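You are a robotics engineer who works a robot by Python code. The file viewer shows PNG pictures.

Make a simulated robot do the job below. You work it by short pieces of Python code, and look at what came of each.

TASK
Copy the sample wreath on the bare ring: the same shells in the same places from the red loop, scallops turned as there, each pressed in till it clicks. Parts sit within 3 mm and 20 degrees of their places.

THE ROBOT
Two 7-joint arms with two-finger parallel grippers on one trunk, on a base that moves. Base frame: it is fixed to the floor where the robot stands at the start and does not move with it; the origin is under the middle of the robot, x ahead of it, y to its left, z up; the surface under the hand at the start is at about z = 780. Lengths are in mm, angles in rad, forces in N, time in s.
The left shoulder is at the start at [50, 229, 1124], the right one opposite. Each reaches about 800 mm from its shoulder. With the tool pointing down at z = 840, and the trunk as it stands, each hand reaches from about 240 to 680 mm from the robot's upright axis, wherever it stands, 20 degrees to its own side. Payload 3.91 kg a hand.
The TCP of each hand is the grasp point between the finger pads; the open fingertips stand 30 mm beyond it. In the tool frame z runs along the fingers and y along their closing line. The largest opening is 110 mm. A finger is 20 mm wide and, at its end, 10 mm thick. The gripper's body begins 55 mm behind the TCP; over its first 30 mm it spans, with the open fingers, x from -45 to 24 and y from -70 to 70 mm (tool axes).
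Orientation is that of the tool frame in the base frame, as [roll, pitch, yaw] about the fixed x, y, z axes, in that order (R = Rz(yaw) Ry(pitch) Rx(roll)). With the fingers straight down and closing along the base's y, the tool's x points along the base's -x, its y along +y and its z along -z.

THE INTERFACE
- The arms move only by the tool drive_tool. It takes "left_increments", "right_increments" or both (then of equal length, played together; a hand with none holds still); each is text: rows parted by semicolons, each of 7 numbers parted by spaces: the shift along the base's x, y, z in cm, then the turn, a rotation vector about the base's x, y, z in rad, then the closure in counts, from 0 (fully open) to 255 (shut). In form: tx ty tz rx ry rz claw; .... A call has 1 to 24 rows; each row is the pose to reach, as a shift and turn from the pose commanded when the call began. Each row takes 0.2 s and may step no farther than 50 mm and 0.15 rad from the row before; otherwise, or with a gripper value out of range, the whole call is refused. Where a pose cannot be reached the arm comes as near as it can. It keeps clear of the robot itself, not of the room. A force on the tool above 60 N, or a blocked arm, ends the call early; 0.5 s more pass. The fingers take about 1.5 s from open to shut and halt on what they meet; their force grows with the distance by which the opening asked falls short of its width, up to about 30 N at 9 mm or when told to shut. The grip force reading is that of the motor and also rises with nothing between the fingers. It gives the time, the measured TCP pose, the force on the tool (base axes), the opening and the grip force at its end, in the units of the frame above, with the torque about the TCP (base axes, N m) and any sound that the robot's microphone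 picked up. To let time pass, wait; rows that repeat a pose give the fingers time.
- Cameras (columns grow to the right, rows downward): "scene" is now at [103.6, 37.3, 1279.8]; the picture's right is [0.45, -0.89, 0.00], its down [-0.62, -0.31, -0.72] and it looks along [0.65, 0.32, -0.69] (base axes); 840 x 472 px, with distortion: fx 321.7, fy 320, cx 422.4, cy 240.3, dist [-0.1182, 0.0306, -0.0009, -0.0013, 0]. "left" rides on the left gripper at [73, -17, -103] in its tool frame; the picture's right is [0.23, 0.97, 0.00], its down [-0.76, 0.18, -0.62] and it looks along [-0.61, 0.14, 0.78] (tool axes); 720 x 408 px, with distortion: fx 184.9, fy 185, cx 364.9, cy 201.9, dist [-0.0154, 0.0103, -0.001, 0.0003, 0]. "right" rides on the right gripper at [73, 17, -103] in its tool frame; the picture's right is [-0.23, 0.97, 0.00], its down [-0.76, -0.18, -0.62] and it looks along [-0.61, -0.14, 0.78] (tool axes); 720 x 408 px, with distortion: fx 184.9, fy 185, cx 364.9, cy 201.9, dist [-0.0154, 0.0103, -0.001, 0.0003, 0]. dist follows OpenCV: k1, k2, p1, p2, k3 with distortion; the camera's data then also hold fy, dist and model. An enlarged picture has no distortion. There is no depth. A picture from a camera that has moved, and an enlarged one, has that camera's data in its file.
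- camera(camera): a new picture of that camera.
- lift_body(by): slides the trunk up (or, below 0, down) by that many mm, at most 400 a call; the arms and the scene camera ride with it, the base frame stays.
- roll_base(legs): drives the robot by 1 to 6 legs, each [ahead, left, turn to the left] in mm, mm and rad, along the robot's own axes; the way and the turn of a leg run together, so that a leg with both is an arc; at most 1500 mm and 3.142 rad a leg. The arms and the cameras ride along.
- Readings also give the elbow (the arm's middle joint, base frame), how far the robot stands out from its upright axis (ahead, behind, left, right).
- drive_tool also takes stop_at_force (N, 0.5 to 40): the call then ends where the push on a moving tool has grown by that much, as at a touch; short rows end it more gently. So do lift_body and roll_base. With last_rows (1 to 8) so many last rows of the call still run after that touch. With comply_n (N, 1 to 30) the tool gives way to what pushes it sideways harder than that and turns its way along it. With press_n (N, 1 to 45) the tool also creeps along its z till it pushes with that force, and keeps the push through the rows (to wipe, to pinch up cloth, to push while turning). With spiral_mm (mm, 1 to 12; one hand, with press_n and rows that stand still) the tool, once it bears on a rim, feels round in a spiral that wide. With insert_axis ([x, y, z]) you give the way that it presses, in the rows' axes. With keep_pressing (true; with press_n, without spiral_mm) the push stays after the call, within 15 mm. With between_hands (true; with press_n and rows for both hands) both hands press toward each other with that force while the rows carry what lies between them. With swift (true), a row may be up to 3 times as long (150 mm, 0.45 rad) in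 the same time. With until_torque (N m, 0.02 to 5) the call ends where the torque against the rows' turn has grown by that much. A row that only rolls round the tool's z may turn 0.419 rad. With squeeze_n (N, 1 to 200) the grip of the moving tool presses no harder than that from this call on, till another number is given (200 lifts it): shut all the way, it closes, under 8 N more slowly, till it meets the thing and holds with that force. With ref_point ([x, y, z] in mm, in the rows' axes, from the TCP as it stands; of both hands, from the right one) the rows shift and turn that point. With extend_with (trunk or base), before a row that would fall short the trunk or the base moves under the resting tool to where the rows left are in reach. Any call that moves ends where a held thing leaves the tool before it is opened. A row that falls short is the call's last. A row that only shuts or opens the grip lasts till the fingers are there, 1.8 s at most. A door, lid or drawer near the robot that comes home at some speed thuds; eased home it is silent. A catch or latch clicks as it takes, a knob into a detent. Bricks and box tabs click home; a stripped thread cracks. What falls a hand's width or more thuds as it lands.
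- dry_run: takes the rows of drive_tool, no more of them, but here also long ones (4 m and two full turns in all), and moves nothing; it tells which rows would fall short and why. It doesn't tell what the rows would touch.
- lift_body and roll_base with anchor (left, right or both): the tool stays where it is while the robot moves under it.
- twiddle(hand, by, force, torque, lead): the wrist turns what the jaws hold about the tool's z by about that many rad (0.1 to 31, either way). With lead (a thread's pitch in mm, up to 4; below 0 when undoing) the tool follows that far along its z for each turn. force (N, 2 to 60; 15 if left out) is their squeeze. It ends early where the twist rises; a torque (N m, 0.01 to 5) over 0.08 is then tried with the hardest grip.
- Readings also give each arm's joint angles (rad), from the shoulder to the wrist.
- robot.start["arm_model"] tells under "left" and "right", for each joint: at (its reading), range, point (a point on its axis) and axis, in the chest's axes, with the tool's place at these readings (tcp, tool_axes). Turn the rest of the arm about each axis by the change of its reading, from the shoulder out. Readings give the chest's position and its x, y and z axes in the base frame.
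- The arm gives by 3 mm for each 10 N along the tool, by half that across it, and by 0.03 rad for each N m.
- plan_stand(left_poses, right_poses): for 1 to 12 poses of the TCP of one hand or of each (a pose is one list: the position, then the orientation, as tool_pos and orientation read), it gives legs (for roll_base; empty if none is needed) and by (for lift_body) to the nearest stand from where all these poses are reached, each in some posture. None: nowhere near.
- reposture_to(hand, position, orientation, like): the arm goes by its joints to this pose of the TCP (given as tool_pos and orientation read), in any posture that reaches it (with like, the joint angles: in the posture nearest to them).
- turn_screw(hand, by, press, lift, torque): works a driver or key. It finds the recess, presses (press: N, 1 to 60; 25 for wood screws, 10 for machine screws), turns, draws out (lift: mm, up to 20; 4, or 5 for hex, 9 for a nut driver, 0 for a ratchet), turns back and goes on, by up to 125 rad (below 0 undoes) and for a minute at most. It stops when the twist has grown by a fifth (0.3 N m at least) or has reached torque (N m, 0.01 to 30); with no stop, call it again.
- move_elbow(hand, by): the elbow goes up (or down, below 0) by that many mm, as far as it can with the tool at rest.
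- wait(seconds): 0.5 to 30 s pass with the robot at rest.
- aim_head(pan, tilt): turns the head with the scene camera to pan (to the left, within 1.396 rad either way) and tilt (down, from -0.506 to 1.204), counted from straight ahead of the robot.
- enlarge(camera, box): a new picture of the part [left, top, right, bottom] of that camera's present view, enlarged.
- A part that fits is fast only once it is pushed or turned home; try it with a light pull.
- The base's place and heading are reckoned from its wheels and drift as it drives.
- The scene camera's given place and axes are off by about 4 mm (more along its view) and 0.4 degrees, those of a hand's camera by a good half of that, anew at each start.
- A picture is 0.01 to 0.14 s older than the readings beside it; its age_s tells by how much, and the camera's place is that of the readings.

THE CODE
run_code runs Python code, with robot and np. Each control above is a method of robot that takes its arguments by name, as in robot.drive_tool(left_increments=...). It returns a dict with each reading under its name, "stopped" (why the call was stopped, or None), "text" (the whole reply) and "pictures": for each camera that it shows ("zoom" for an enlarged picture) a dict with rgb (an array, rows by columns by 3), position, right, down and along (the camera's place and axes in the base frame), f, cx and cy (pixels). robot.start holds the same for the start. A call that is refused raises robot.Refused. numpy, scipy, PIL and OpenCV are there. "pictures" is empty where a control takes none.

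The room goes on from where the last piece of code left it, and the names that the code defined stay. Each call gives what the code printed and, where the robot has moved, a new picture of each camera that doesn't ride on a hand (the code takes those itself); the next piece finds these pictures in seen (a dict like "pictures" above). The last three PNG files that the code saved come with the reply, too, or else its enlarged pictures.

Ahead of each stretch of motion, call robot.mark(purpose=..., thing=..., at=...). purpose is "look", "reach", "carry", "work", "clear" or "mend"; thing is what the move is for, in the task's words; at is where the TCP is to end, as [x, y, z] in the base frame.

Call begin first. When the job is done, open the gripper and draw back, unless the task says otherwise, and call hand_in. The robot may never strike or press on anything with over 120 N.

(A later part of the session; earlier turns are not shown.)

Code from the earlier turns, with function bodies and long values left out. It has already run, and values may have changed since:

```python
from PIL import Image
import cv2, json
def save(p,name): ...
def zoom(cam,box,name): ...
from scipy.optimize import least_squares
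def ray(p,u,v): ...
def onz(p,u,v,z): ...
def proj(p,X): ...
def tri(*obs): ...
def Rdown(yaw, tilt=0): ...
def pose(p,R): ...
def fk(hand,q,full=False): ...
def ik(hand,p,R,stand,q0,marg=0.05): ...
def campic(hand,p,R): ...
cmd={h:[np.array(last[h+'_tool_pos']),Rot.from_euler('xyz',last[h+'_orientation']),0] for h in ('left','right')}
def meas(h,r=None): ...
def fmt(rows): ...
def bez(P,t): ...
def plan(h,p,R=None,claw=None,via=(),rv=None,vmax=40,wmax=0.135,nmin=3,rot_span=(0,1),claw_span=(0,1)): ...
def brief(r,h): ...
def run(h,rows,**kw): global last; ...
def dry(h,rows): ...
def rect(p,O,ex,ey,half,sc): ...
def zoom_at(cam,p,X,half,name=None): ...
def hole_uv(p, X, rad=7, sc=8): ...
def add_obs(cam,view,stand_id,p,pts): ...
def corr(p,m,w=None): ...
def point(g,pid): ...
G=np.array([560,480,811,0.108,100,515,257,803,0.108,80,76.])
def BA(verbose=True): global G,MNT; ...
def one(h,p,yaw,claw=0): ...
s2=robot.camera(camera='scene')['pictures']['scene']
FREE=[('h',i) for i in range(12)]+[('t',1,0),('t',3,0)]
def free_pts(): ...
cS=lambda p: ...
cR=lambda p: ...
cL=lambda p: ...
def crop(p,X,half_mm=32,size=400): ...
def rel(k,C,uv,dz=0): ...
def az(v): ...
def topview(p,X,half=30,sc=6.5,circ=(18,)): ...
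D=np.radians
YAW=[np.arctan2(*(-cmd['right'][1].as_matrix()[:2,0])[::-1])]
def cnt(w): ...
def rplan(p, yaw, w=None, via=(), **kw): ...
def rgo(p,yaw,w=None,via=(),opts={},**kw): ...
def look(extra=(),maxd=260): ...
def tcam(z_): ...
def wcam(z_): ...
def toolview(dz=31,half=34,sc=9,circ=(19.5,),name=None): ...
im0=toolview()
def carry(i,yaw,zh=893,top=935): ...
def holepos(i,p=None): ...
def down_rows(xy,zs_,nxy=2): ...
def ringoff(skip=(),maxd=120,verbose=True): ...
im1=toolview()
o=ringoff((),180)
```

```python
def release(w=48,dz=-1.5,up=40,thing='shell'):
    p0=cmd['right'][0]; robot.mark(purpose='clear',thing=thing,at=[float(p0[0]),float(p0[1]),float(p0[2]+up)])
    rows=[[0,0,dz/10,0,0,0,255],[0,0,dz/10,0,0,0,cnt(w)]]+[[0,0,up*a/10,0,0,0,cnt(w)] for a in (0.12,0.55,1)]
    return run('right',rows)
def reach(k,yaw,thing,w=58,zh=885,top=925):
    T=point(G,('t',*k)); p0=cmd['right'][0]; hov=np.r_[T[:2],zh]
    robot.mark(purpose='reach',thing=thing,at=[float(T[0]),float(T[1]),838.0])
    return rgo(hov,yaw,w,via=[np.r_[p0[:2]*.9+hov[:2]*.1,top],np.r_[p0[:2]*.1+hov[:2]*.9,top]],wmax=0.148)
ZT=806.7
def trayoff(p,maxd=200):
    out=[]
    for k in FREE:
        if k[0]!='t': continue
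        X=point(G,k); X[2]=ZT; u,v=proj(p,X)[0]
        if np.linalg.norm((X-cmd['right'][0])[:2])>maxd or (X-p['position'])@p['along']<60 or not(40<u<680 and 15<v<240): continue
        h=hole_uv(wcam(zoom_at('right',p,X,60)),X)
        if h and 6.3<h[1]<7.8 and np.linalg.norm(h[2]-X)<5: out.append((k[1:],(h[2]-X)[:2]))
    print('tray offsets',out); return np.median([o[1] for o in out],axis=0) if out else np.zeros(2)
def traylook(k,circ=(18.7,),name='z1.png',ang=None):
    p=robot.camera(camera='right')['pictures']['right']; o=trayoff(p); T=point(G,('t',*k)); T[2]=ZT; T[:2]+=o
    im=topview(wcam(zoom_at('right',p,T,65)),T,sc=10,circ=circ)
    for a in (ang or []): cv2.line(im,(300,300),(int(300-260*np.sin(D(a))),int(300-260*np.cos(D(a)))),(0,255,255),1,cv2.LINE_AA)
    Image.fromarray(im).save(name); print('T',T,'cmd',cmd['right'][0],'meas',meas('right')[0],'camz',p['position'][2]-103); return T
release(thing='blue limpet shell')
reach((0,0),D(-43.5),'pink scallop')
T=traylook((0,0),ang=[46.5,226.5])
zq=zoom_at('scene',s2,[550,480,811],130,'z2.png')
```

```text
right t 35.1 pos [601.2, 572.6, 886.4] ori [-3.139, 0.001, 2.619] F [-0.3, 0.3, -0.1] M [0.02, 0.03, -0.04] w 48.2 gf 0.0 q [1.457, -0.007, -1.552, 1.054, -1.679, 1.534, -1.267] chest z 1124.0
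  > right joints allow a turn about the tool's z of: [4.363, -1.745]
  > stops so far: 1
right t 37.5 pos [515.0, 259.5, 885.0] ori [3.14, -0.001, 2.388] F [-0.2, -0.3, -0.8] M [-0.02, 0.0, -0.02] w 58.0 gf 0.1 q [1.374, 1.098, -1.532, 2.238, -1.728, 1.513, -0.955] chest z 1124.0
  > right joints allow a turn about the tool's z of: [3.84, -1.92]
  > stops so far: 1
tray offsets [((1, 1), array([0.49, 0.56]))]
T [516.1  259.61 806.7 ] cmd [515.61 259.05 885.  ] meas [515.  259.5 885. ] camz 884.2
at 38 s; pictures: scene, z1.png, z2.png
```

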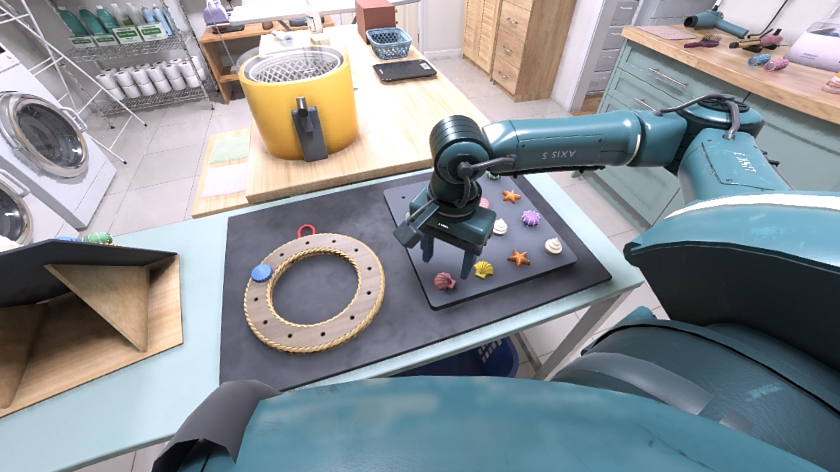

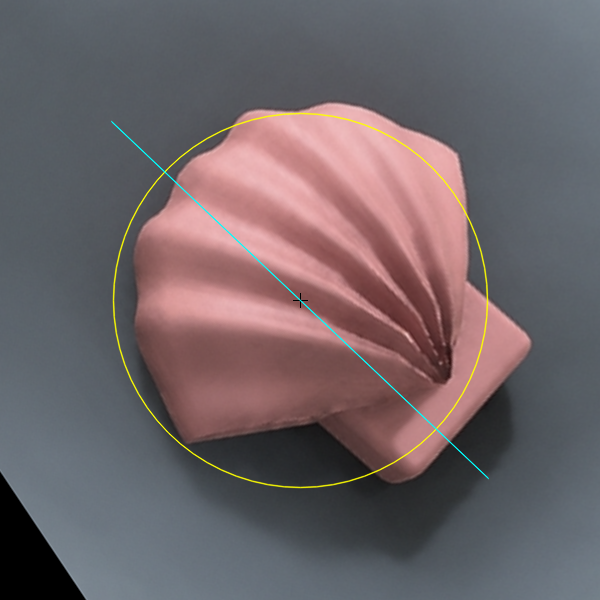

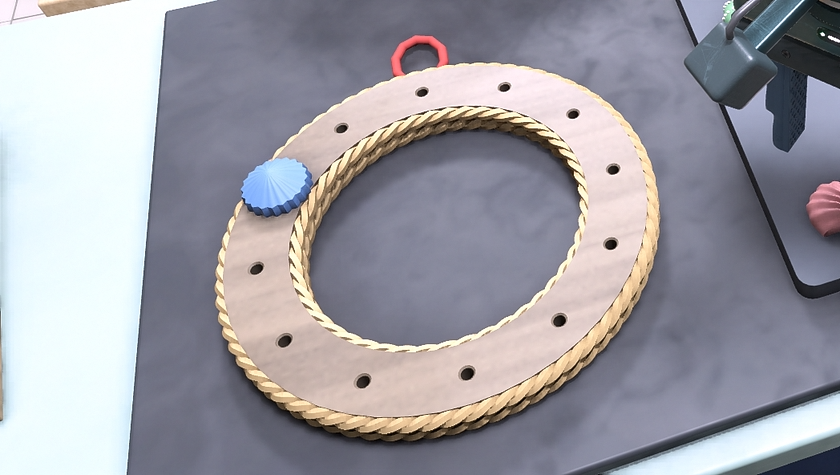

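```python
def zerr():
    p=robot.camera(camera='right')['pictures']['right']
    return (meas('right')[0][2]+p['position'][2]-103)/2-cmd['right'][0][2]
def grasp(xy,zg=838.0,yaw=None):
    p0=cmd['right'][0]; tgt=np.r_[xy[0],xy[1],zg-0.5*zerr()]; yaw=YAW[0] if yaw is None else yaw
    rows=rplan(tgt,yaw,via=[np.r_[tgt[:2],p0[2]-12]],vmax=16,rot_span=(0,0.6)); YAW[0]=yaw
    rows.append(list(rows[-1])); rows.append(rows[-1][:6]+[255]); return run('right',rows)
grasp(T)
im0=toolview(circ=(18.7,),name='z1.png')
```

```text
right t 39.4 pos [515.6, 260.2, 837.4] ori [-3.141, 0.001, 2.388] F [-0.1, -0.8, 0.4] M [-0.02, -0.03, -0.01] w 35.1 gf 29.8 q [1.276, 1.072, -1.588, 2.19, -1.848, 1.428, -0.956] chest z 1124.0
  > left_mean force: [-0.1, -0.27, 0.23]
  > right_mean force: [-0.25, 0.17, -0.15]
  > right joints allow a turn about the tool's z of: [4.014, -2.094]
  > stops so far: 1
at 39 s; pictures: scene, z1.png
```

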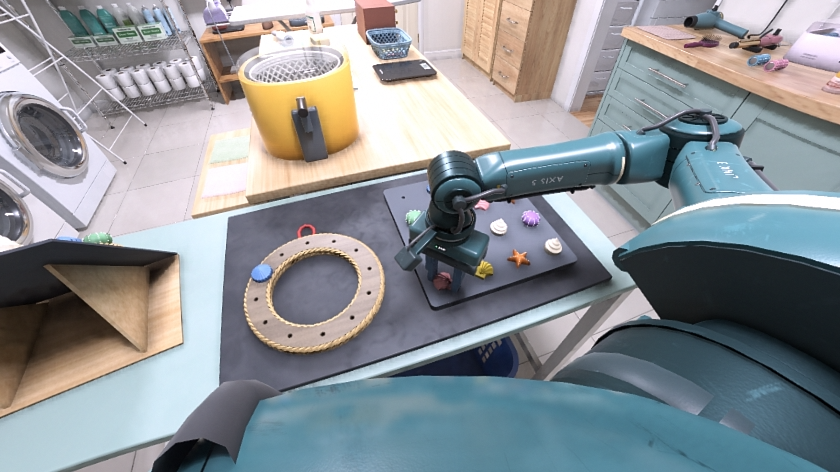

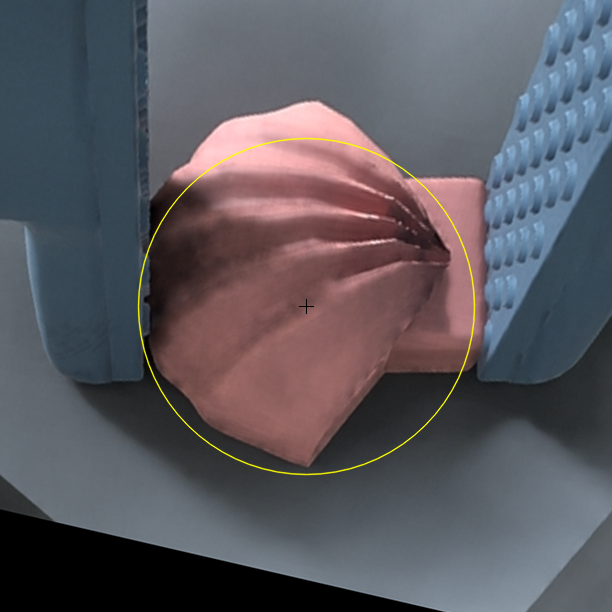

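```python
def pegoff(k):
    p=robot.camera(camera='right')['pictures']['right']; o=trayoff(p); d=np.r_[point(G,('t',*k))[:2]+o-cmd['right'][0][:2],0]
    e=meas('right')[1].inv().apply(d)[:2]; print('peg in tool',e); return e
def ringfit(maxd=215):
    p=robot.camera(camera='right')['pictures']['right']; out={}
    for k in FREE:
        if k[0]!='h': continue
        X=point(G,k); u,v=proj(p,X)[0]
        if np.linalg.norm((X-cmd['right'][0])[:2])>maxd or (X-p['position'])@p['along']<60 or not(40<u<680 and 15<v<240): continue
        h=holepos(k[1],p)
        if h and 5.9<h[1]<7.4 and np.linalg.norm((h[2]-X)[:2])<6: out[k]=h[2][:2]
    if not out: print('no holes seen'); return out
    g=G.copy()
    def f(x):
        g[[0,1,3]]=x
        return np.concatenate([(point(g,k)[:2]-v)/(0.15+np.linalg.norm(v-cmd['right'][0][:2])/300) for k,v in out.items()]+[[(x[2]-G[3])/0.01]])
    r=least_squares(f,G[[0,1,3]],loss='soft_l1'); old=G[[0,1,3]].copy(); G[[0,1,3]]=r.x
    print('ring',G[:2],round(np.degrees(G[3]),2),'moved',(r.x-old)[:2],'res',{k[1]:(v-point(G,k)[:2]).round(1).tolist() for k,v in out.items()}); return out
def carry_to(i,yaw,thing,circ=(18.7,),**kw):
    robot.mark(purpose='carry',thing=thing,at=[*map(float,point(G,('h',i))[:2]),843.0])
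    r=carry(i,yaw,zh=895,**kw); im1=toolview(circ=circ); Image.fromarray(np.hstack([im0,im1])).save('z1.png'); ringfit(); return r
e=pegoff((0,0)); FREE.append(('t',0,0))
r=carry_to(4,D(-83.5),'pink scallop')
```

```text
tray offsets [((1, 0), array([ 0.61, -0.75]))]
peg in tool [-0.99 -0.87]
right t 41.3 pos [520.8, 390.1, 895.0] ori [-3.139, 0.002, 1.689] F [0.3, 0.5, -0.6] M [0.02, -0.05, -0.01] w 35.1 gf 29.8 q [1.414, 0.632, -1.517, 1.99, -1.7, 1.592, -0.044] chest z 1123.8
  > right joints allow a turn about the tool's z of: [2.967, -2.967]
  > stops so far: 1
ring [560.95 480.76] 6.52 moved [-0.97  0.58] res {1: [-0.4, -0.1], 2: [-0.4, -0.1], 3: [-0.3, -0.0], 4: [0.1, 0.1], 5: [0.3, -0.1], 6: [-0.1, -0.3]}
at 41 s; pictures: scene, z1.png
```

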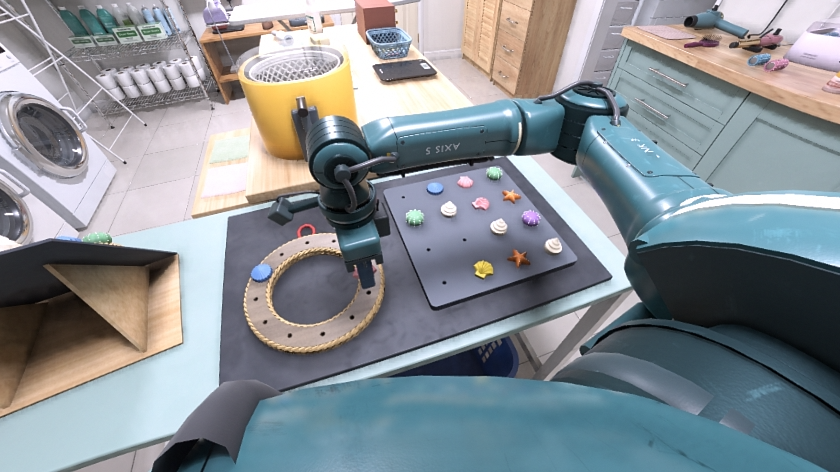

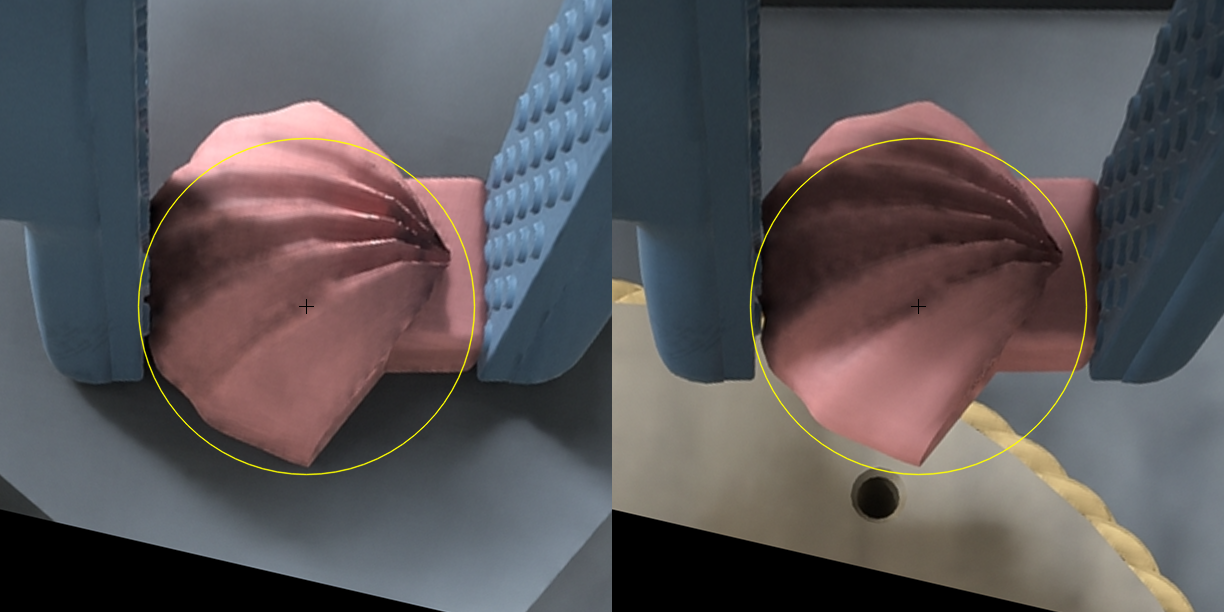

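```python
def aim(i,e): return (point(G,('h',i))-meas('right')[1].apply([e[0],e[1],0]))[:2]
def lower(i,e,zl=856):
    xy=aim(i,e); p0=cmd['right'][0]
    r=rgo(np.r_[xy,zl],YAW[0],via=[np.r_[xy,p0[2]-12]],vmax=14); ringfit(); print('left to correct',aim(i,e)-cmd['right'][0][:2]); return r
def press(i,e,thing,zend=836):
    xy=aim(i,e); d=xy-cmd['right'][0][:2]; assert np.linalg.norm(d)<2.5,d
    robot.mark(purpose='work',thing=thing,at=[float(xy[0]),float(xy[1]),843.0])
    r=run('right',down_rows(xy,np.linspace(854.5,zend,10),nxy=1),stop_at_force=19)
    return r
def shots(i,circ=(18.7,)):
    im1=toolview(circ=circ); Image.fromarray(np.hstack([im0,im1])).save('z1.png'); zoom_at('scene',s2,point(G,('h',i)),60,'z2.png')
e=np.array([-0.8,-0.6]); lower(4,e); r=press(4,e,'pink scallop'); shots(4)
```

```text
right t 42.4 pos [520.0, 389.6, 856.7] ori [-3.139, 0.002, 1.691] F [0.0, -0.6, -0.2] M [-0.01, -0.03, 0.04] w 35.1 gf 30.0 q [1.346, 0.623, -1.566, 1.962, -1.785, 1.529, -0.056] chest z 1123.8
  > right joints allow a turn about the tool's z of: [3.142, -2.967]
  > stops so far: 1
ring [560.72 480.77] 6.56 moved [-0.22  0.01] res {1: [0.0, -0.0], 2: [0.0, 0.0], 3: [0.0, 0.0], 6: [-0.1, 0.0]}
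left to correct [-0.15 -0.02]
right t 44.6 pos [521.5, 390.1, 843.6] ori [3.139, 0.004, 1.682] F [-1.3, -3.2, 14.2] M [-0.09, 0.05, 0.06] w 35.1 gf 29.8 q [1.319, 0.62, -1.581, 1.95, -1.822, 1.506, -0.052] chest z 1123.6
  > right joints allow a turn about the tool's z of: [3.142, -2.967]
  > heard: snap
  > stops so far: 1
at 45 s; pictures: scene, z1.png, z2.png
```

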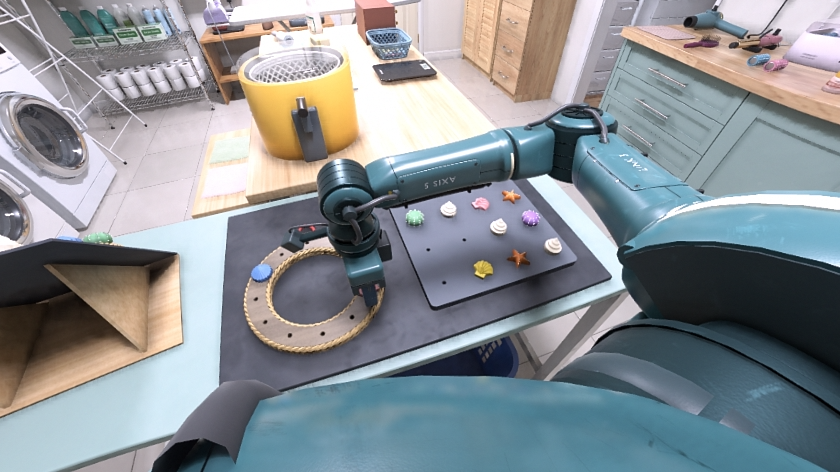

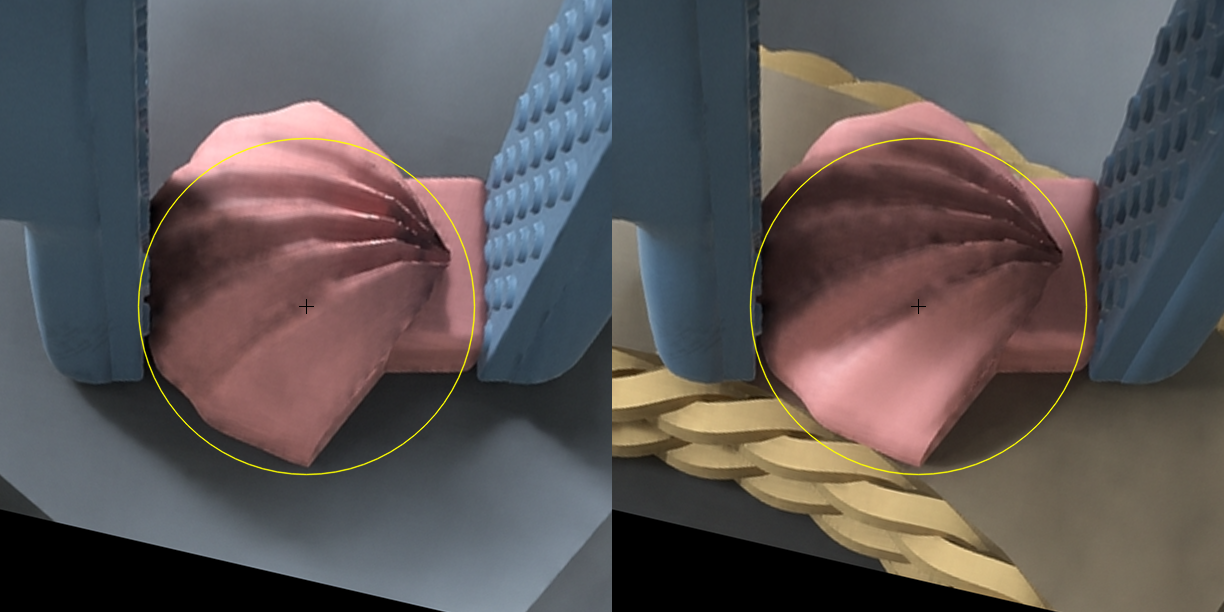

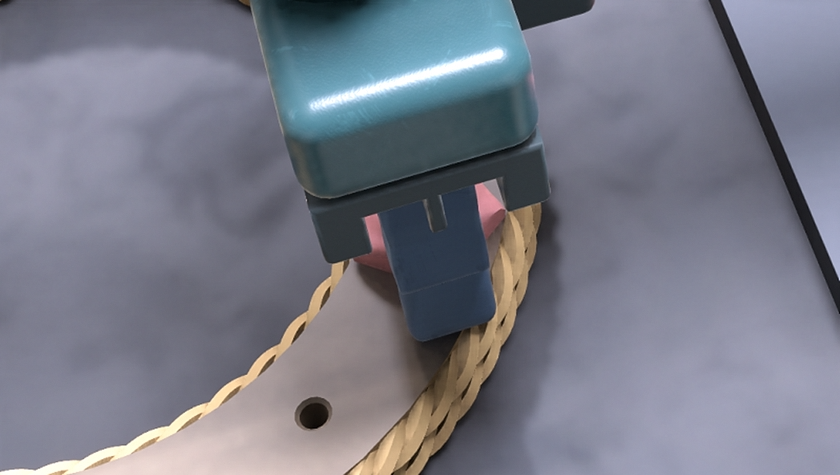

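```python
def pull(i):
    r=run('right',down_rows(cmd['right'][0][:2],[840.5,843.8,845,845])); fz=r['right_mean force'][2] if 'right_mean force' in r else r['right_wrist_force'][2]
    ok=fz<-1.0
    if ok and ('h',i) in FREE: FREE.remove(('h',i))
    print('pull',fz,ok); return ok
if pull(4):
    release(thing='pink scallop')
    reach((3,2),D(-97),'pink scallop')
    T=traylook((3,2),ang=[173,-7])
```

```text
right t 45.6 pos [521.8, 391.0, 844.4] ori [-3.14, 0.009, 1.682] F [-0.1, 0.0, -3.0] M [-0.1, 0.03, 0.02] w 35.1 gf 30.0 q [1.325, 0.62, -1.578, 1.951, -1.812, 1.513, -0.051] chest z 1123.3
  > right joints allow a turn about the tool's z of: [3.316, -2.967]
  > stops so far: 1
pull -3.0 True
right t 47.2 pos [518.3, 390.6, 885.2] ori [3.137, -0.002, 1.683] F [0.4, -0.2, -0.3] M [-0.01, -0.02, -0.02] w 48.3 gf 0.1 q [1.4, 0.632, -1.541, 1.99, -1.726, 1.56, -0.035] chest z 1124.7
  > right joints allow a turn about the tool's z of: [3.142, -2.967]
  > stops so far: 1
right t 49.9 pos [770.8, 134.3, 885.5] ori [3.14, -0.002, 1.449] F [0.4, 0.3, 0.3] M [-0.01, 0.03, -0.03] w 57.8 gf 0.1 q [1.407, 0.883, -1.443, 1.063, -1.662, 1.517, -0.984] chest z 1124.7
  > right joints allow a turn about the tool's z of: [4.014, -1.92]
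  > stops so far: 1
tray offsets [((1, 1), array([-1.89,  0.59]))]
T [768.39 134.49 806.7 ] cmd [770.28 133.9  885.  ] meas [770.8 134.3 885.5] camz 884.0
at 50 s; pictures: scene, z1.png
```

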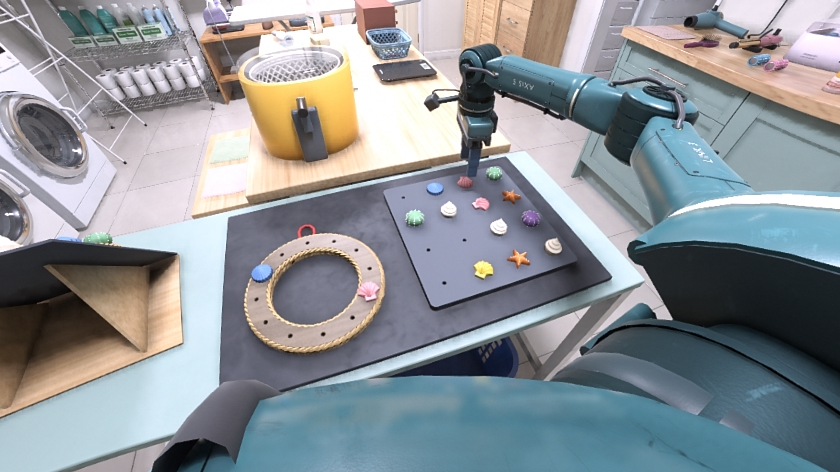

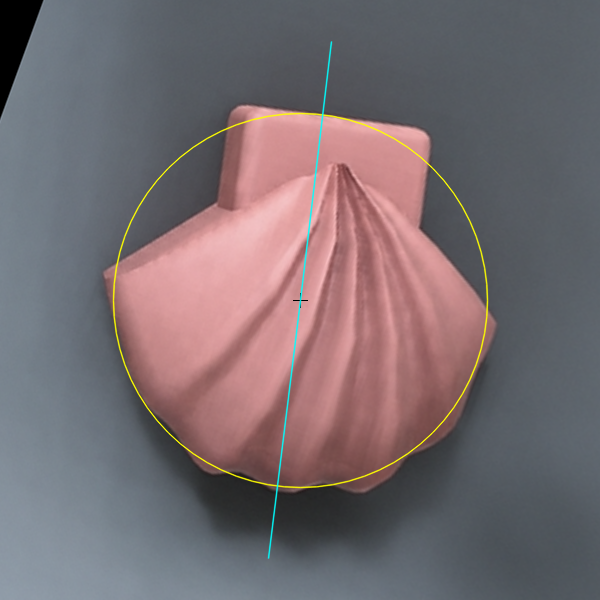

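```python
grasp([769.4,135.4])
im0=toolview(circ=(18.7,),name='z1.png')
def carry_rows_big(i,yaw,zh=895,top=935):
    Hh=point(G,('h',i)); p0=cmd['right'][0]; tgt=np.r_[Hh[:2],zh]
    rows=rplan(tgt,yaw,via=[np.r_[p0[:2],890],np.r_[p0[:2],top-10],np.r_[p0[:2],top],np.r_[tgt[:2],top+5]],wmax=9,nmin=24)
    inc=np.r_[0.1,0.4,0.8,np.ones(19),0.7,0.3]; a=np.cumsum(inc)/inc.sum(); rv=np.array(rows[-1][3:6])
    return [r[:3]+list(rv*x)+[r[6]] for r,x in zip(rows,a)]
rows=carry_rows_big(1,D(-263.5)); dry('right',rows)
```

```text
right t 51.9 pos [768.4, 135.5, 838.3] ori [3.138, -0.002, 1.449] F [0.1, 0.5, -1.2] M [-0.02, 0.02, -0.01] w 35.3 gf 29.9 q [1.34, 0.866, -1.491, 1.033, -1.651, 1.408, -0.99] chest z 1125.1
  > left_mean force: [-0.09, -0.05, -0.05]
  > right_mean force: [-0.06, -0.11, -0.22]
  > right joints allow a turn about the tool's z of: [4.014, -1.92]
  > stops so far: 1
24 rows: every row is in reach
at 52 s; pictures: scene, z1.png
```

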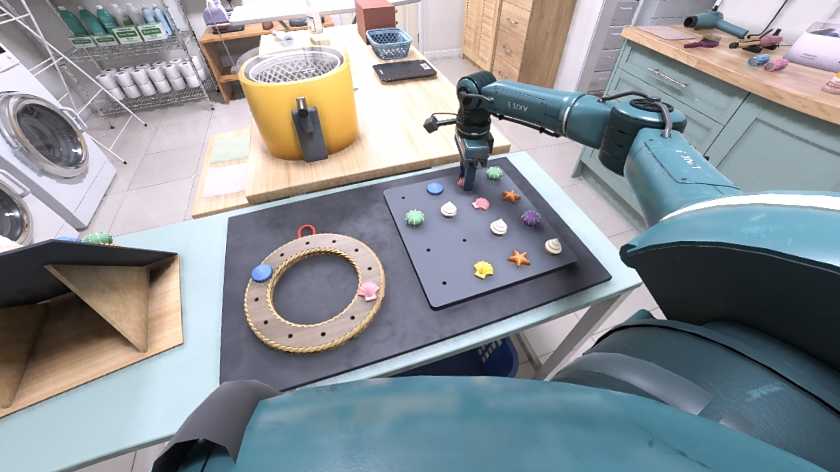

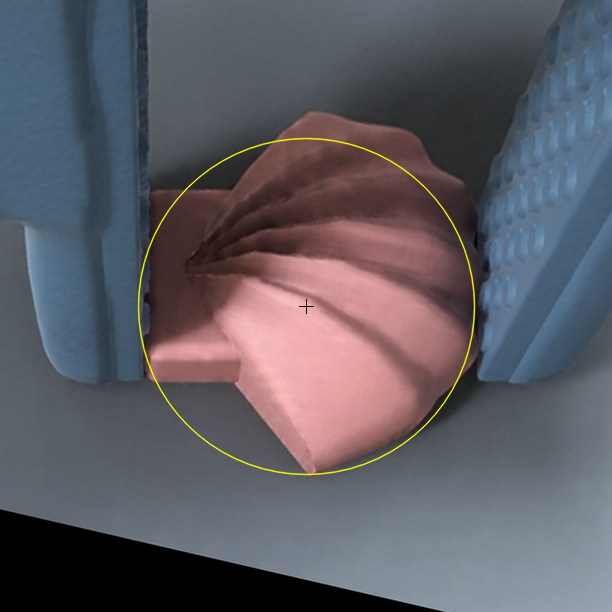

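```python
FREE.append(('t',3,2)); e=np.array([0.25,-0.8])
robot.mark(purpose='carry',thing='pink scallop',at=[*map(float,point(G,('h',1))[:2]),843.0])
r=run('right',rows); YAW[0]=D(-263.5)
im1=toolview(circ=(18.7,)); Image.fromarray(np.hstack([im0,im1])).save('z1.png'); ringfit(); print(aim(1,e)-cmd['right'][0][:2])
```

```text
right t 57.1 pos [651.9, 439.7, 894.8] ori [-3.142, 0.005, -1.456] F [-0.3, -0.3, -0.5] M [0.04, 0.01, 0.01] w 35.3 gf 30.2 q [1.415, 0.389, -1.45, 1.344, -1.721, 1.595, 2.691] chest z 1124.2
  > right joints allow a turn about the tool's z of: [0.349, -5.585]
  > stops so far: 1
ring [561.13 482.26] 6.57 moved [0.4  1.49] res {1: [-0.0, -0.0], 2: [-0.1, -0.0], 3: [0.0, 0.0], 5: [0.2, -0.1], 6: [0.1, -0.1], 7: [-0.0, 0.0], 11: [0.0, 0.1]}
[-0.41  1.67]
at 57 s; pictures: scene, z1.png
```

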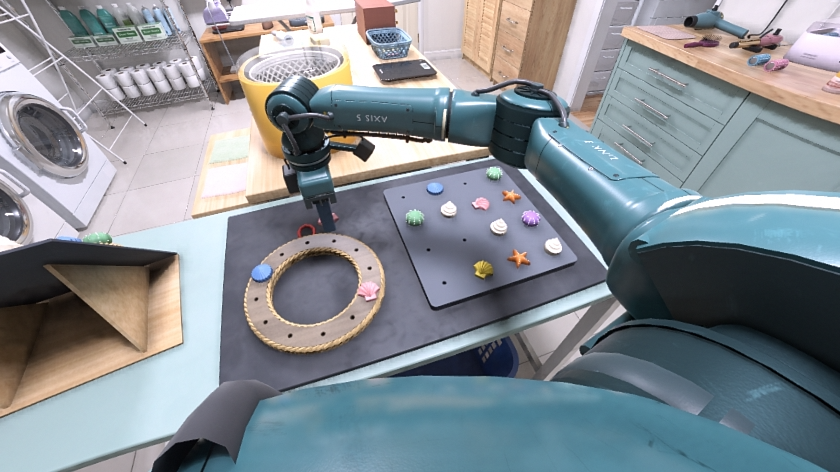

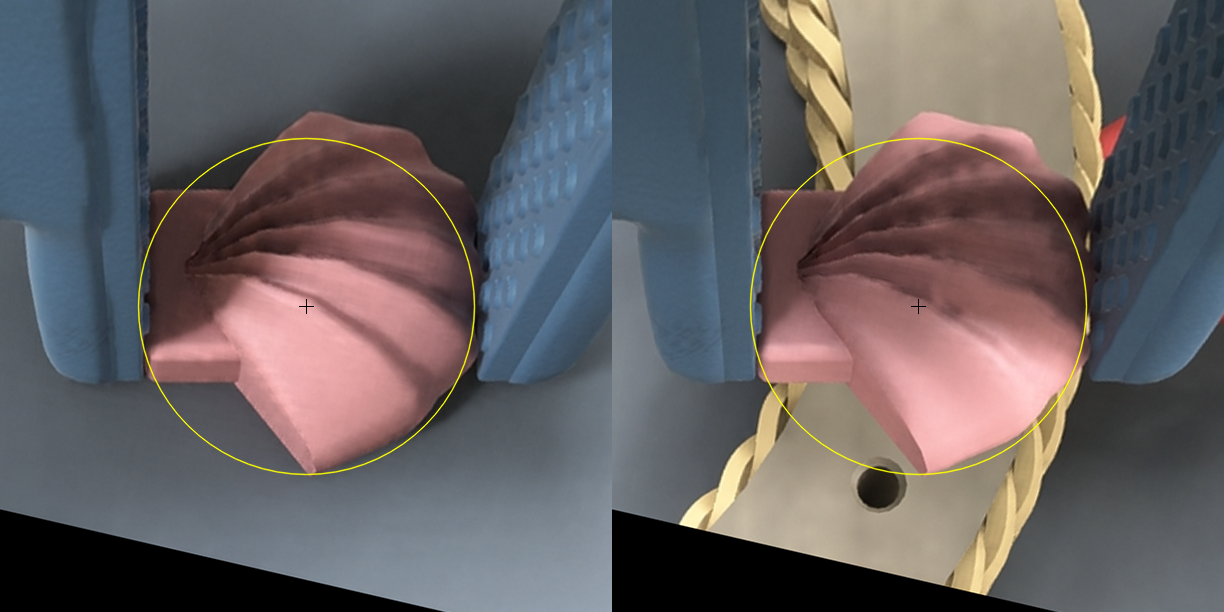

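```python
def seat(i,e,thing,circ=(18.7,),w=48):
    lower(i,e); r=press(i,e,thing)
    if 'snap' not in r['text'] or r['right_tool_pos'][2]>845.5: shots(i,circ); print('NOT SEATED'); return False
    if not pull(i): shots(i,circ); print('PULL UNCLEAR'); return False
    release(w=w,thing=thing); return True
if seat(1,e,'pink scallop'):
    reach((2,2),D(-170.5),'pink scallop')
    T=traylook((2,2),ang=[-80.5,99.5])
```

```text
right t 58.4 pos [651.4, 442.9, 857.0] ori [3.14, 0.004, -1.453] F [-0.2, 0.4, -0.9] M [-0.07, -0.05, 0.0] w 35.3 gf 29.9 q [1.356, 0.375, -1.48, 1.314, -1.765, 1.529, 2.679] chest z 1124.2
  > right joints allow a turn about the tool's z of: [0.349, -5.585]
  > stops so far: 1
ring [561.31 481.92] 6.63 moved [ 0.18 -0.34] res {0: [0.4, 0.2], 2: [-0.0, -0.1], 3: [-0.1, -0.1], 5: [-0.2, -0.1], 6: [-0.4, -0.1], 7: [-0.4, 0.1]}
left to correct [ 0.22 -0.25]
right t 60.6 pos [652.2, 442.8, 842.7] ori [-3.14, 0.0, -1.456] F [0.3, -2.5, 12.8] M [-0.1, 0.07, -0.04] w 35.3 gf 29.8 q [1.335, 0.368, -1.489, 1.295, -1.78, 1.506, 2.67] chest z 1123.0
  > right joints allow a turn about the tool's z of: [0.349, -5.585]
  > heard: snap
  > stops so far: 1
right t 61.6 pos [651.2, 442.0, 843.6] ori [-3.14, -0.001, -1.456] F [0.1, -0.1, -2.3] M [-0.08, -0.12, -0.05] w 35.3 gf 30.5 q [1.337, 0.372, -1.489, 1.307, -1.78, 1.51, 2.679] chest z 1124.0
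  > right joints allow a turn about the tool's z of: [0.349, -5.585]
  > stops so far: 1
pull -2.3 True
right t 63.2 pos [651.3, 444.2, 885.9] ori [-3.14, -0.001, -1.456] F [0.0, 0.0, -0.2] M [-0.02, 0.01, -0.02] w 48.4 gf 0.0 q [1.398, 0.38, -1.456, 1.335, -1.738, 1.581, 2.69] chest z 1124.1
  > right joints allow a turn about the tool's z of: [0.349, -5.585]
  > stops so far: 1
right t 66.2 pos [689.4, 125.2, 885.2] ori [-3.137, 0.005, 0.162] F [-0.1, 0.2, 0.1] M [0.01, -0.01, 0.02] w 57.0 gf 0.1 q [1.382, 1.143, -1.464, 1.525, -1.641, 1.503, 0.51] chest z 1121.6
  > right joints allow a turn about the tool's z of: [2.443, -3.491]
  > stops so far: 1
tray offsets [((1, 0), array([-1.68,  0.36])), ((3, 0), array([-0.91,  0.12]))]
T [689.58 125.48 806.7 ] cmd [690.88 125.25 885.  ] meas [689.4 125.2 885.2] camz 884.7
at 66 s; pictures: scene, z1.png
```

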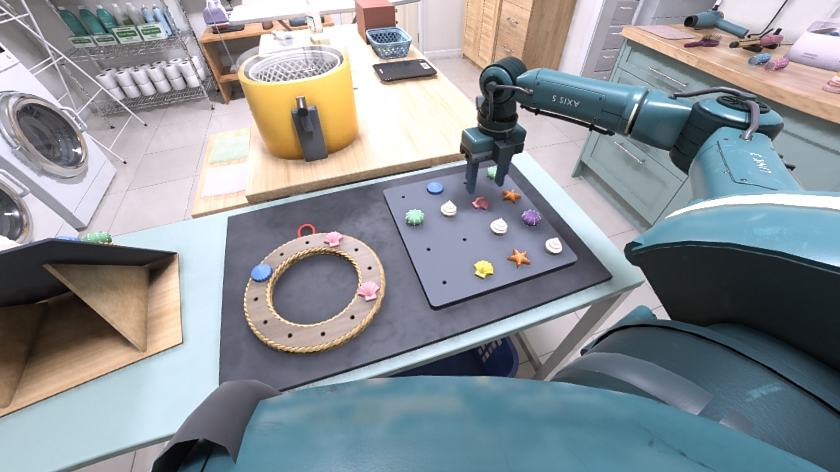

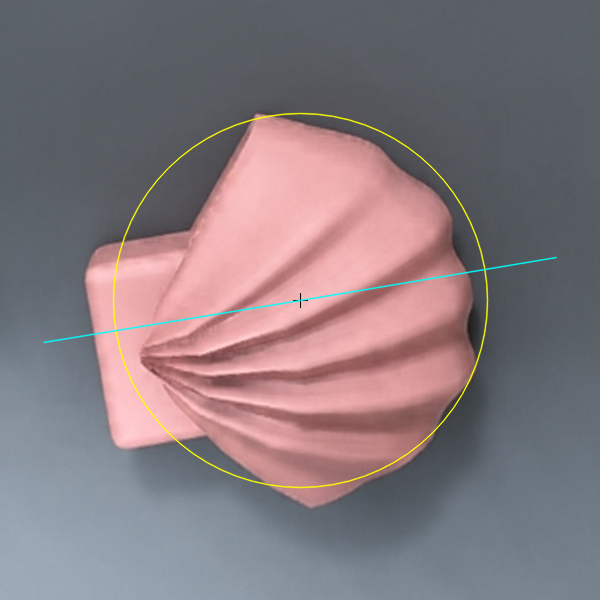

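```python
r=grasp([690.0,126.0])
im0=toolview(circ=(18.7,),name='z1.png')
if 33.5<r['right_grip_width']<37:
    e=pegoff((2,2)); FREE.append(('t',2,2))
    r=carry_to(8,D(-83.4),'pink scallop')
```

```text
right t 68.4 pos [689.2, 126.5, 838.9] ori [-3.14, 0.002, 0.165] F [-0.2, -0.4, -1.1] M [0.01, 0.02, 0.0] w 35.1 gf 30.0 q [1.295, 1.121, -1.489, 1.497, -1.677, 1.396, 0.506] chest z 1121.6
  > left_mean force: [-0.18, 0.11, 0.03]
  > right_mean force: [0.08, 0.3, -0.17]
  > right joints allow a turn about the tool's z of: [2.443, -3.491]
  > stops so far: 1
tray offsets [((3, 0), array([-1.  ,  0.16]))]
peg in tool [-0.22  0.56]
right t 72.0 pos [500.1, 563.3, 896.7] ori [3.138, -0.001, 1.69] F [0.0, 0.1, -0.3] M [0.04, 0.0, -0.03] w 35.1 gf 29.9 q [1.443, 0.068, -1.545, 1.494, -1.702, 1.576, 0.024] chest z 1125.0
  > right joints allow a turn about the tool's z of: [2.967, -2.967]
  > stops so far: 1
ring [560.96 480.4 ] 6.63 moved [-0.35 -1.52] res {0: [0.6, -0.3], 8: [-0.1, -0.0], 9: [0.1, 0.1], 11: [0.5, -0.1]}
at 72 s; pictures: scene, z1.png
```

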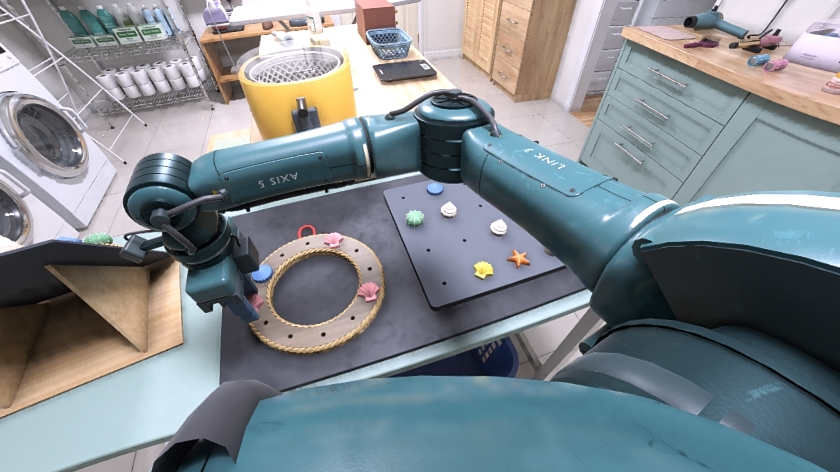

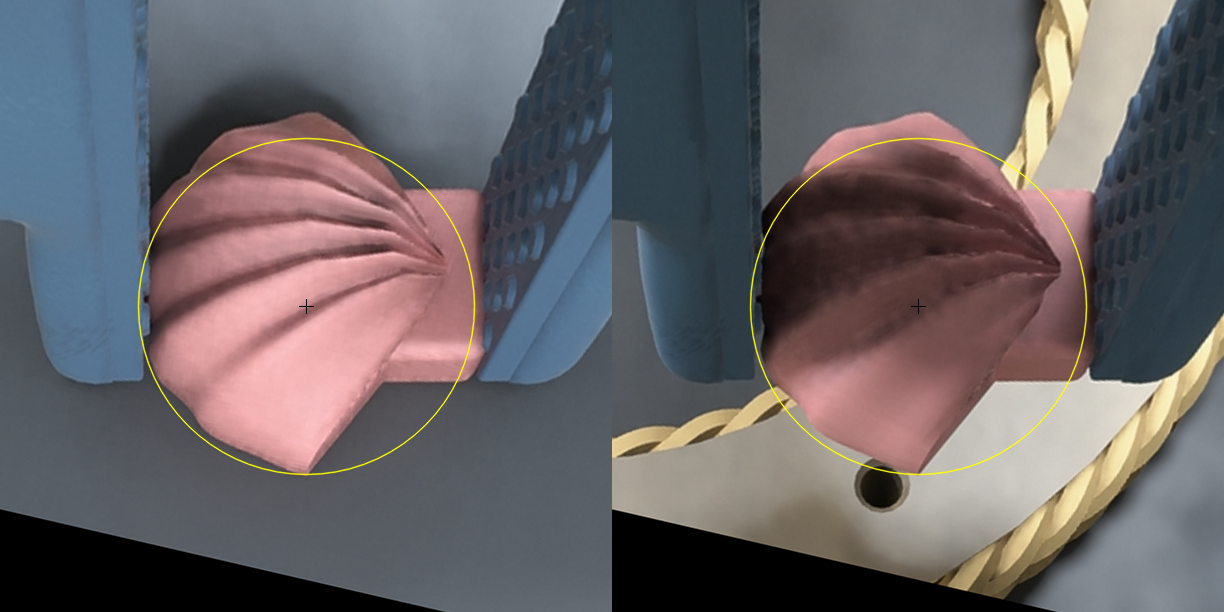

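```python
if seat(8,np.array([0.1,-0.4]),'pink scallop'):
    reach((2,3),D(-96),'orange starfish',w=64)
    T=traylook((2,3),circ=(22.5,),ang=[174+72*k for k in range(5)])
```

```text
right t 73.1 pos [501.5, 561.1, 856.8] ori [3.138, -0.001, 1.688] F [-0.5, -0.1, 0.0] M [0.0, 0.02, -0.02] w 35.1 gf 30.0 q [1.384, 0.07, -1.597, 1.473, -1.758, 1.513, 0.016] chest z 1125.0
  > right joints allow a turn about the tool's z of: [3.142, -2.967]
  > stops so far: 1
ring [560.85 480.2 ] 6.55 moved [-0.11 -0.2 ] res {0: [0.3, -0.3], 9: [-0.1, 0.1], 11: [0.1, -0.1]}
left to correct [ 0.01 -0.11]
right t 75.3 pos [501.4, 560.7, 843.6] ori [3.138, -0.001, 1.688] F [-3.0, -2.4, 16.2] M [-0.15, 0.07, 0.01] w 35.1 gf 30.0 q [1.363, 0.065, -1.613, 1.457, -1.773, 1.492, 0.009] chest z 1125.0
  > right joints allow a turn about the tool's z of: [3.316, -2.967]
  > heard: snap
  > stops so far: 1
right t 76.4 pos [501.3, 560.9, 844.8] ori [3.139, -0.003, 1.688] F [0.0, -0.4, -2.1] M [0.06, 0.05, 0.01] w 35.1 gf 30.1 q [1.365, 0.068, -1.609, 1.464, -1.772, 1.494, 0.01] chest z 1124.9
  > right joints allow a turn about the tool's z of: [3.316, -2.967]
  > stops so far: 1
pull -2.1 True
right t 78.0 pos [502.0, 560.8, 885.4] ori [3.14, -0.004, 1.686] F [-0.4, -0.7, 0.7] M [-0.03, -0.06, 0.03] w 48.2 gf 0.1 q [1.428, 0.077, -1.56, 1.499, -1.714, 1.557, 0.026] chest z 1124.9
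  > right joints allow a turn about the tool's z of: [2.967, -2.967]
  > stops so far: 1
right t 81.9 pos [698.8, 49.8, 885.4] ori [3.141, -0.001, 1.47] F [0.8, 0.2, -0.4] M [-0.05, -0.01, 0.05] w 63.3 gf 0.0 q [1.401, 1.243, -1.499, 1.415, -1.611, 1.471, -1.007] chest z 1122.4
  > right joints allow a turn about the tool's z of: [4.014, -1.92]
  > stops so far: 1
tray offsets []
T [699.11  49.69 806.7 ] cmd [699.11  49.69 885.  ] meas [698.8  49.8 885.4] camz 885.8
at 82 s; pictures: scene, z1.png
```

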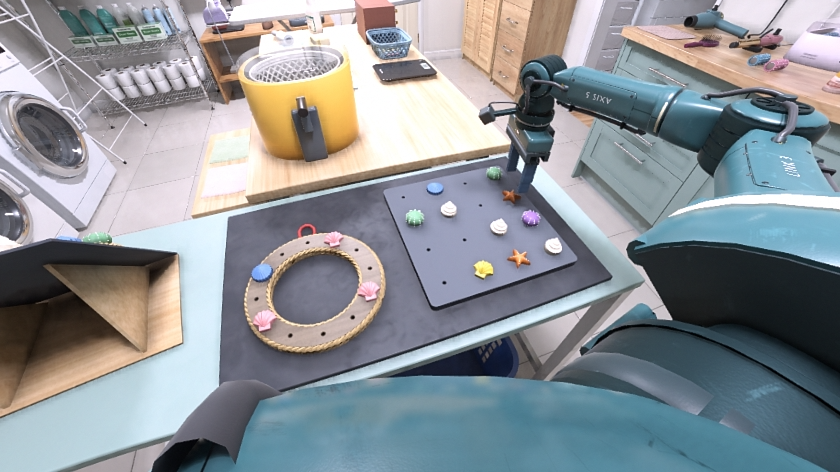

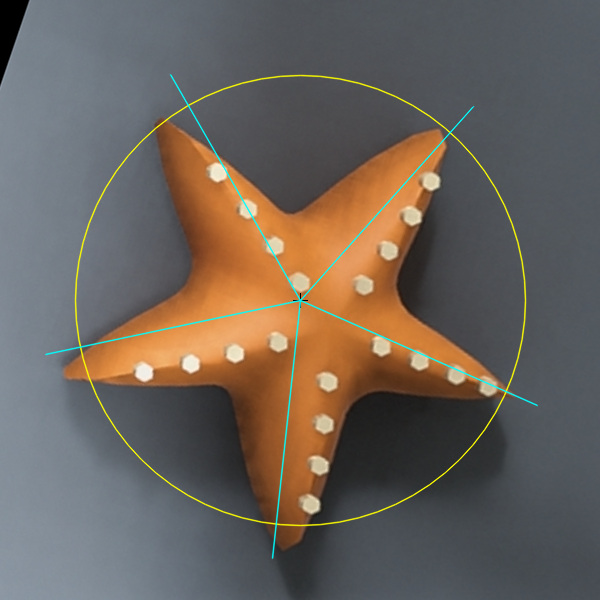

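```python
r=grasp([697.8-1.7+0.7,50.7],yaw=D(-92.7))
im0=toolview(circ=(23.6,),name='z1.png')
```

```text
right t 83.8 pos [696.6, 50.9, 837.8] ori [3.14, 0.0, 1.522] F [0.5, 0.1, 0.2] M [0.01, -0.03, 0.0] w 40.0 gf 29.2 q [1.309, 1.218, -1.525, 1.386, -1.623, 1.358, -1.061] chest z 1122.4
  > left_mean force: [-0.16, -0.02, -0.24]
  > right_mean force: [0.2, -0.08, -0.03]
  > right joints allow a turn about the tool's z of: [4.014, -1.92]
  > stops so far: 1
at 84 s; pictures: scene, z1.png
```

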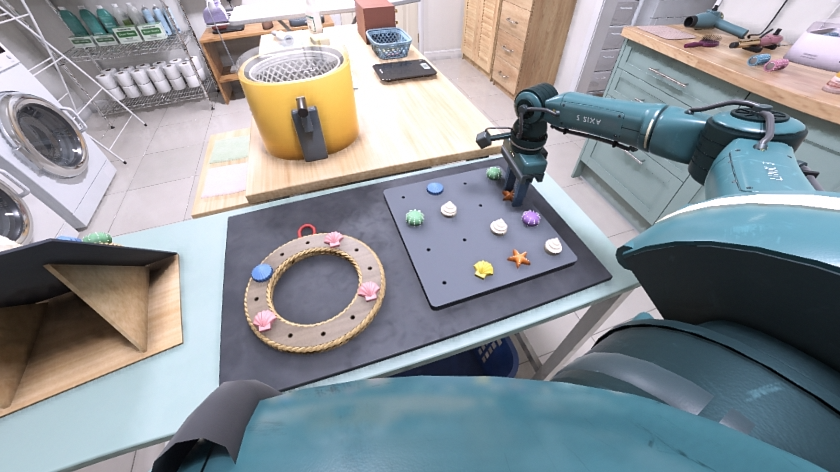

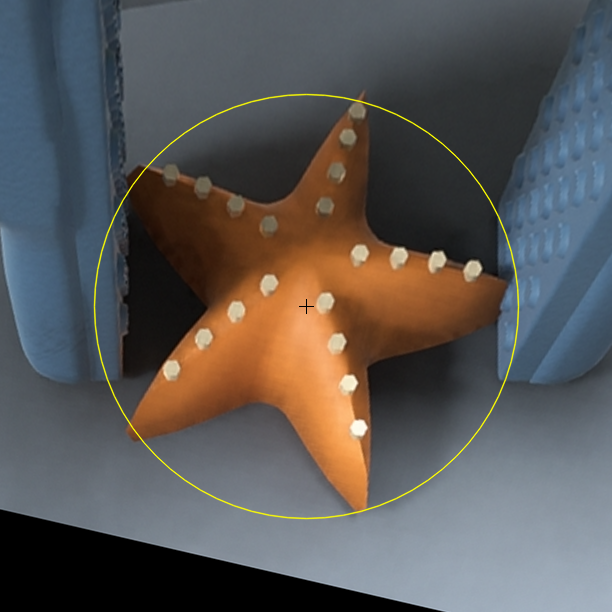

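```python
FREE.append(('t',2,3)); e=np.array([0.5,0.6])
r=carry_to(0,D(-83.4),'orange starfish',circ=(23.6,)); print(aim(0,e)-cmd['right'][0][:2])
```

```text
right t 87.3 pos [659.1, 491.2, 894.6] ori [3.135, -0.001, 1.689] F [0.1, -0.3, 0.6] M [0.03, 0.01, 0.0] w 39.9 gf 29.7 q [1.466, 0.22, -1.522, 1.143, -1.679, 1.548, -0.473] chest z 1124.7
  > right joints allow a turn about the tool's z of: [3.491, -2.443]
  > stops so far: 1
ring [562.66 480.59] 6.58 moved [1.81 0.39] res {0: [-0.0, 0.0], 2: [0.0, -0.2], 5: [-0.3, -0.1], 6: [-0.3, -0.1], 7: [-0.1, -0.1], 9: [-0.0, -0.1], 11: [0.3, 0.0]}
[ 1.27 -0.13]
at 87 s; pictures: scene, z1.png
```

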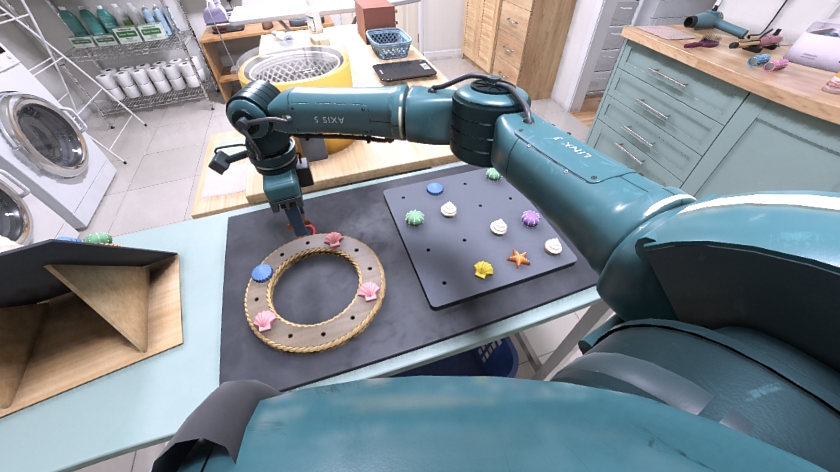

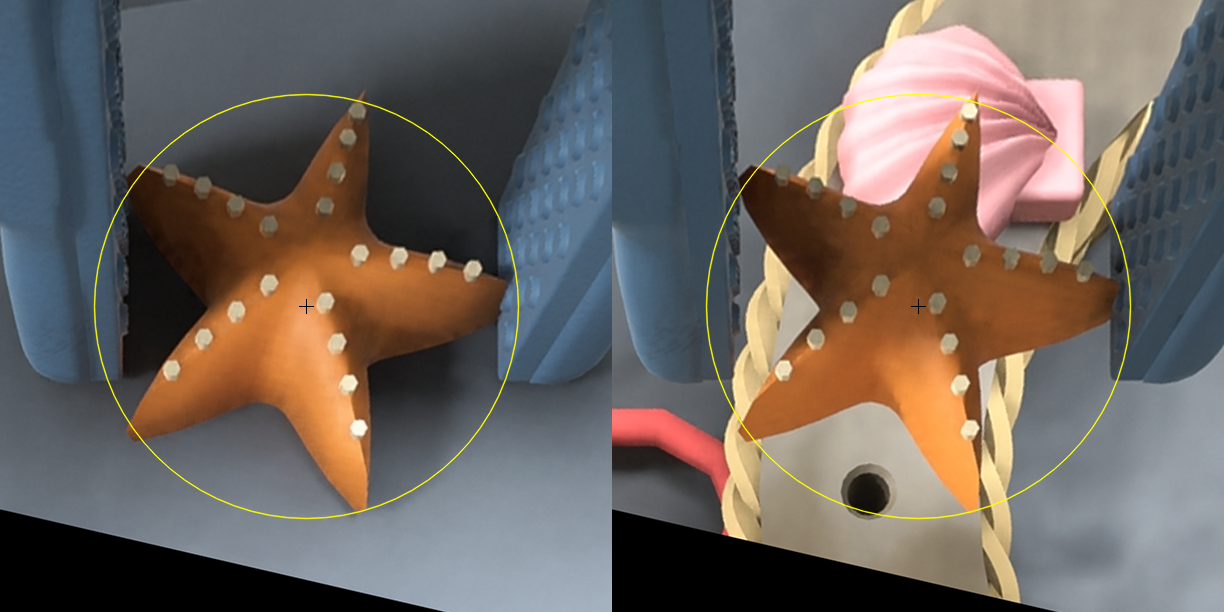

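```python
if seat(0,e,'orange starfish',circ=(23.6,),w=54):
    reach((0,2),D(-85),'orange starfish',w=64)
    T=traylook((0,2),circ=(23.6,),ang=[5+72*k for k in range(5)])
```

```text
right t 88.4 pos [660.4, 490.4, 856.0] ori [3.137, -0.001, 1.685] F [-0.3, -0.4, 0.0] M [0.0, 0.0, -0.02] w 39.9 gf 30.0 q [1.405, 0.202, -1.55, 1.098, -1.712, 1.482, -0.496] chest z 1124.7
  > right joints allow a turn about the tool's z of: [3.491, -2.443]
  > stops so far: 1
ring [561.2  480.12] 6.42 moved [-1.47 -0.47] res {5: [-0.9, -0.5], 6: [-0.9, -0.3], 7: [-0.5, -0.0], 9: [-0.0, 0.0], 11: [0.5, 0.1]}
left to correct [-1.44 -0.75]
right t 90.9 pos [658.2, 490.5, 841.1] ori [3.141, 0.004, 1.685] F [-6.1, -2.4, 10.1] M [-0.09, 0.17, 0.0] w 38.4 gf 29.5 q [1.384, 0.192, -1.562, 1.079, -1.721, 1.464, -0.503] chest z 1125.3
  > right joints allow a turn about the tool's z of: [3.491, -2.443]
  > stops so far: 1
NOT SEATED
at 91 s; pictures: scene, z1.png, z2.png
```

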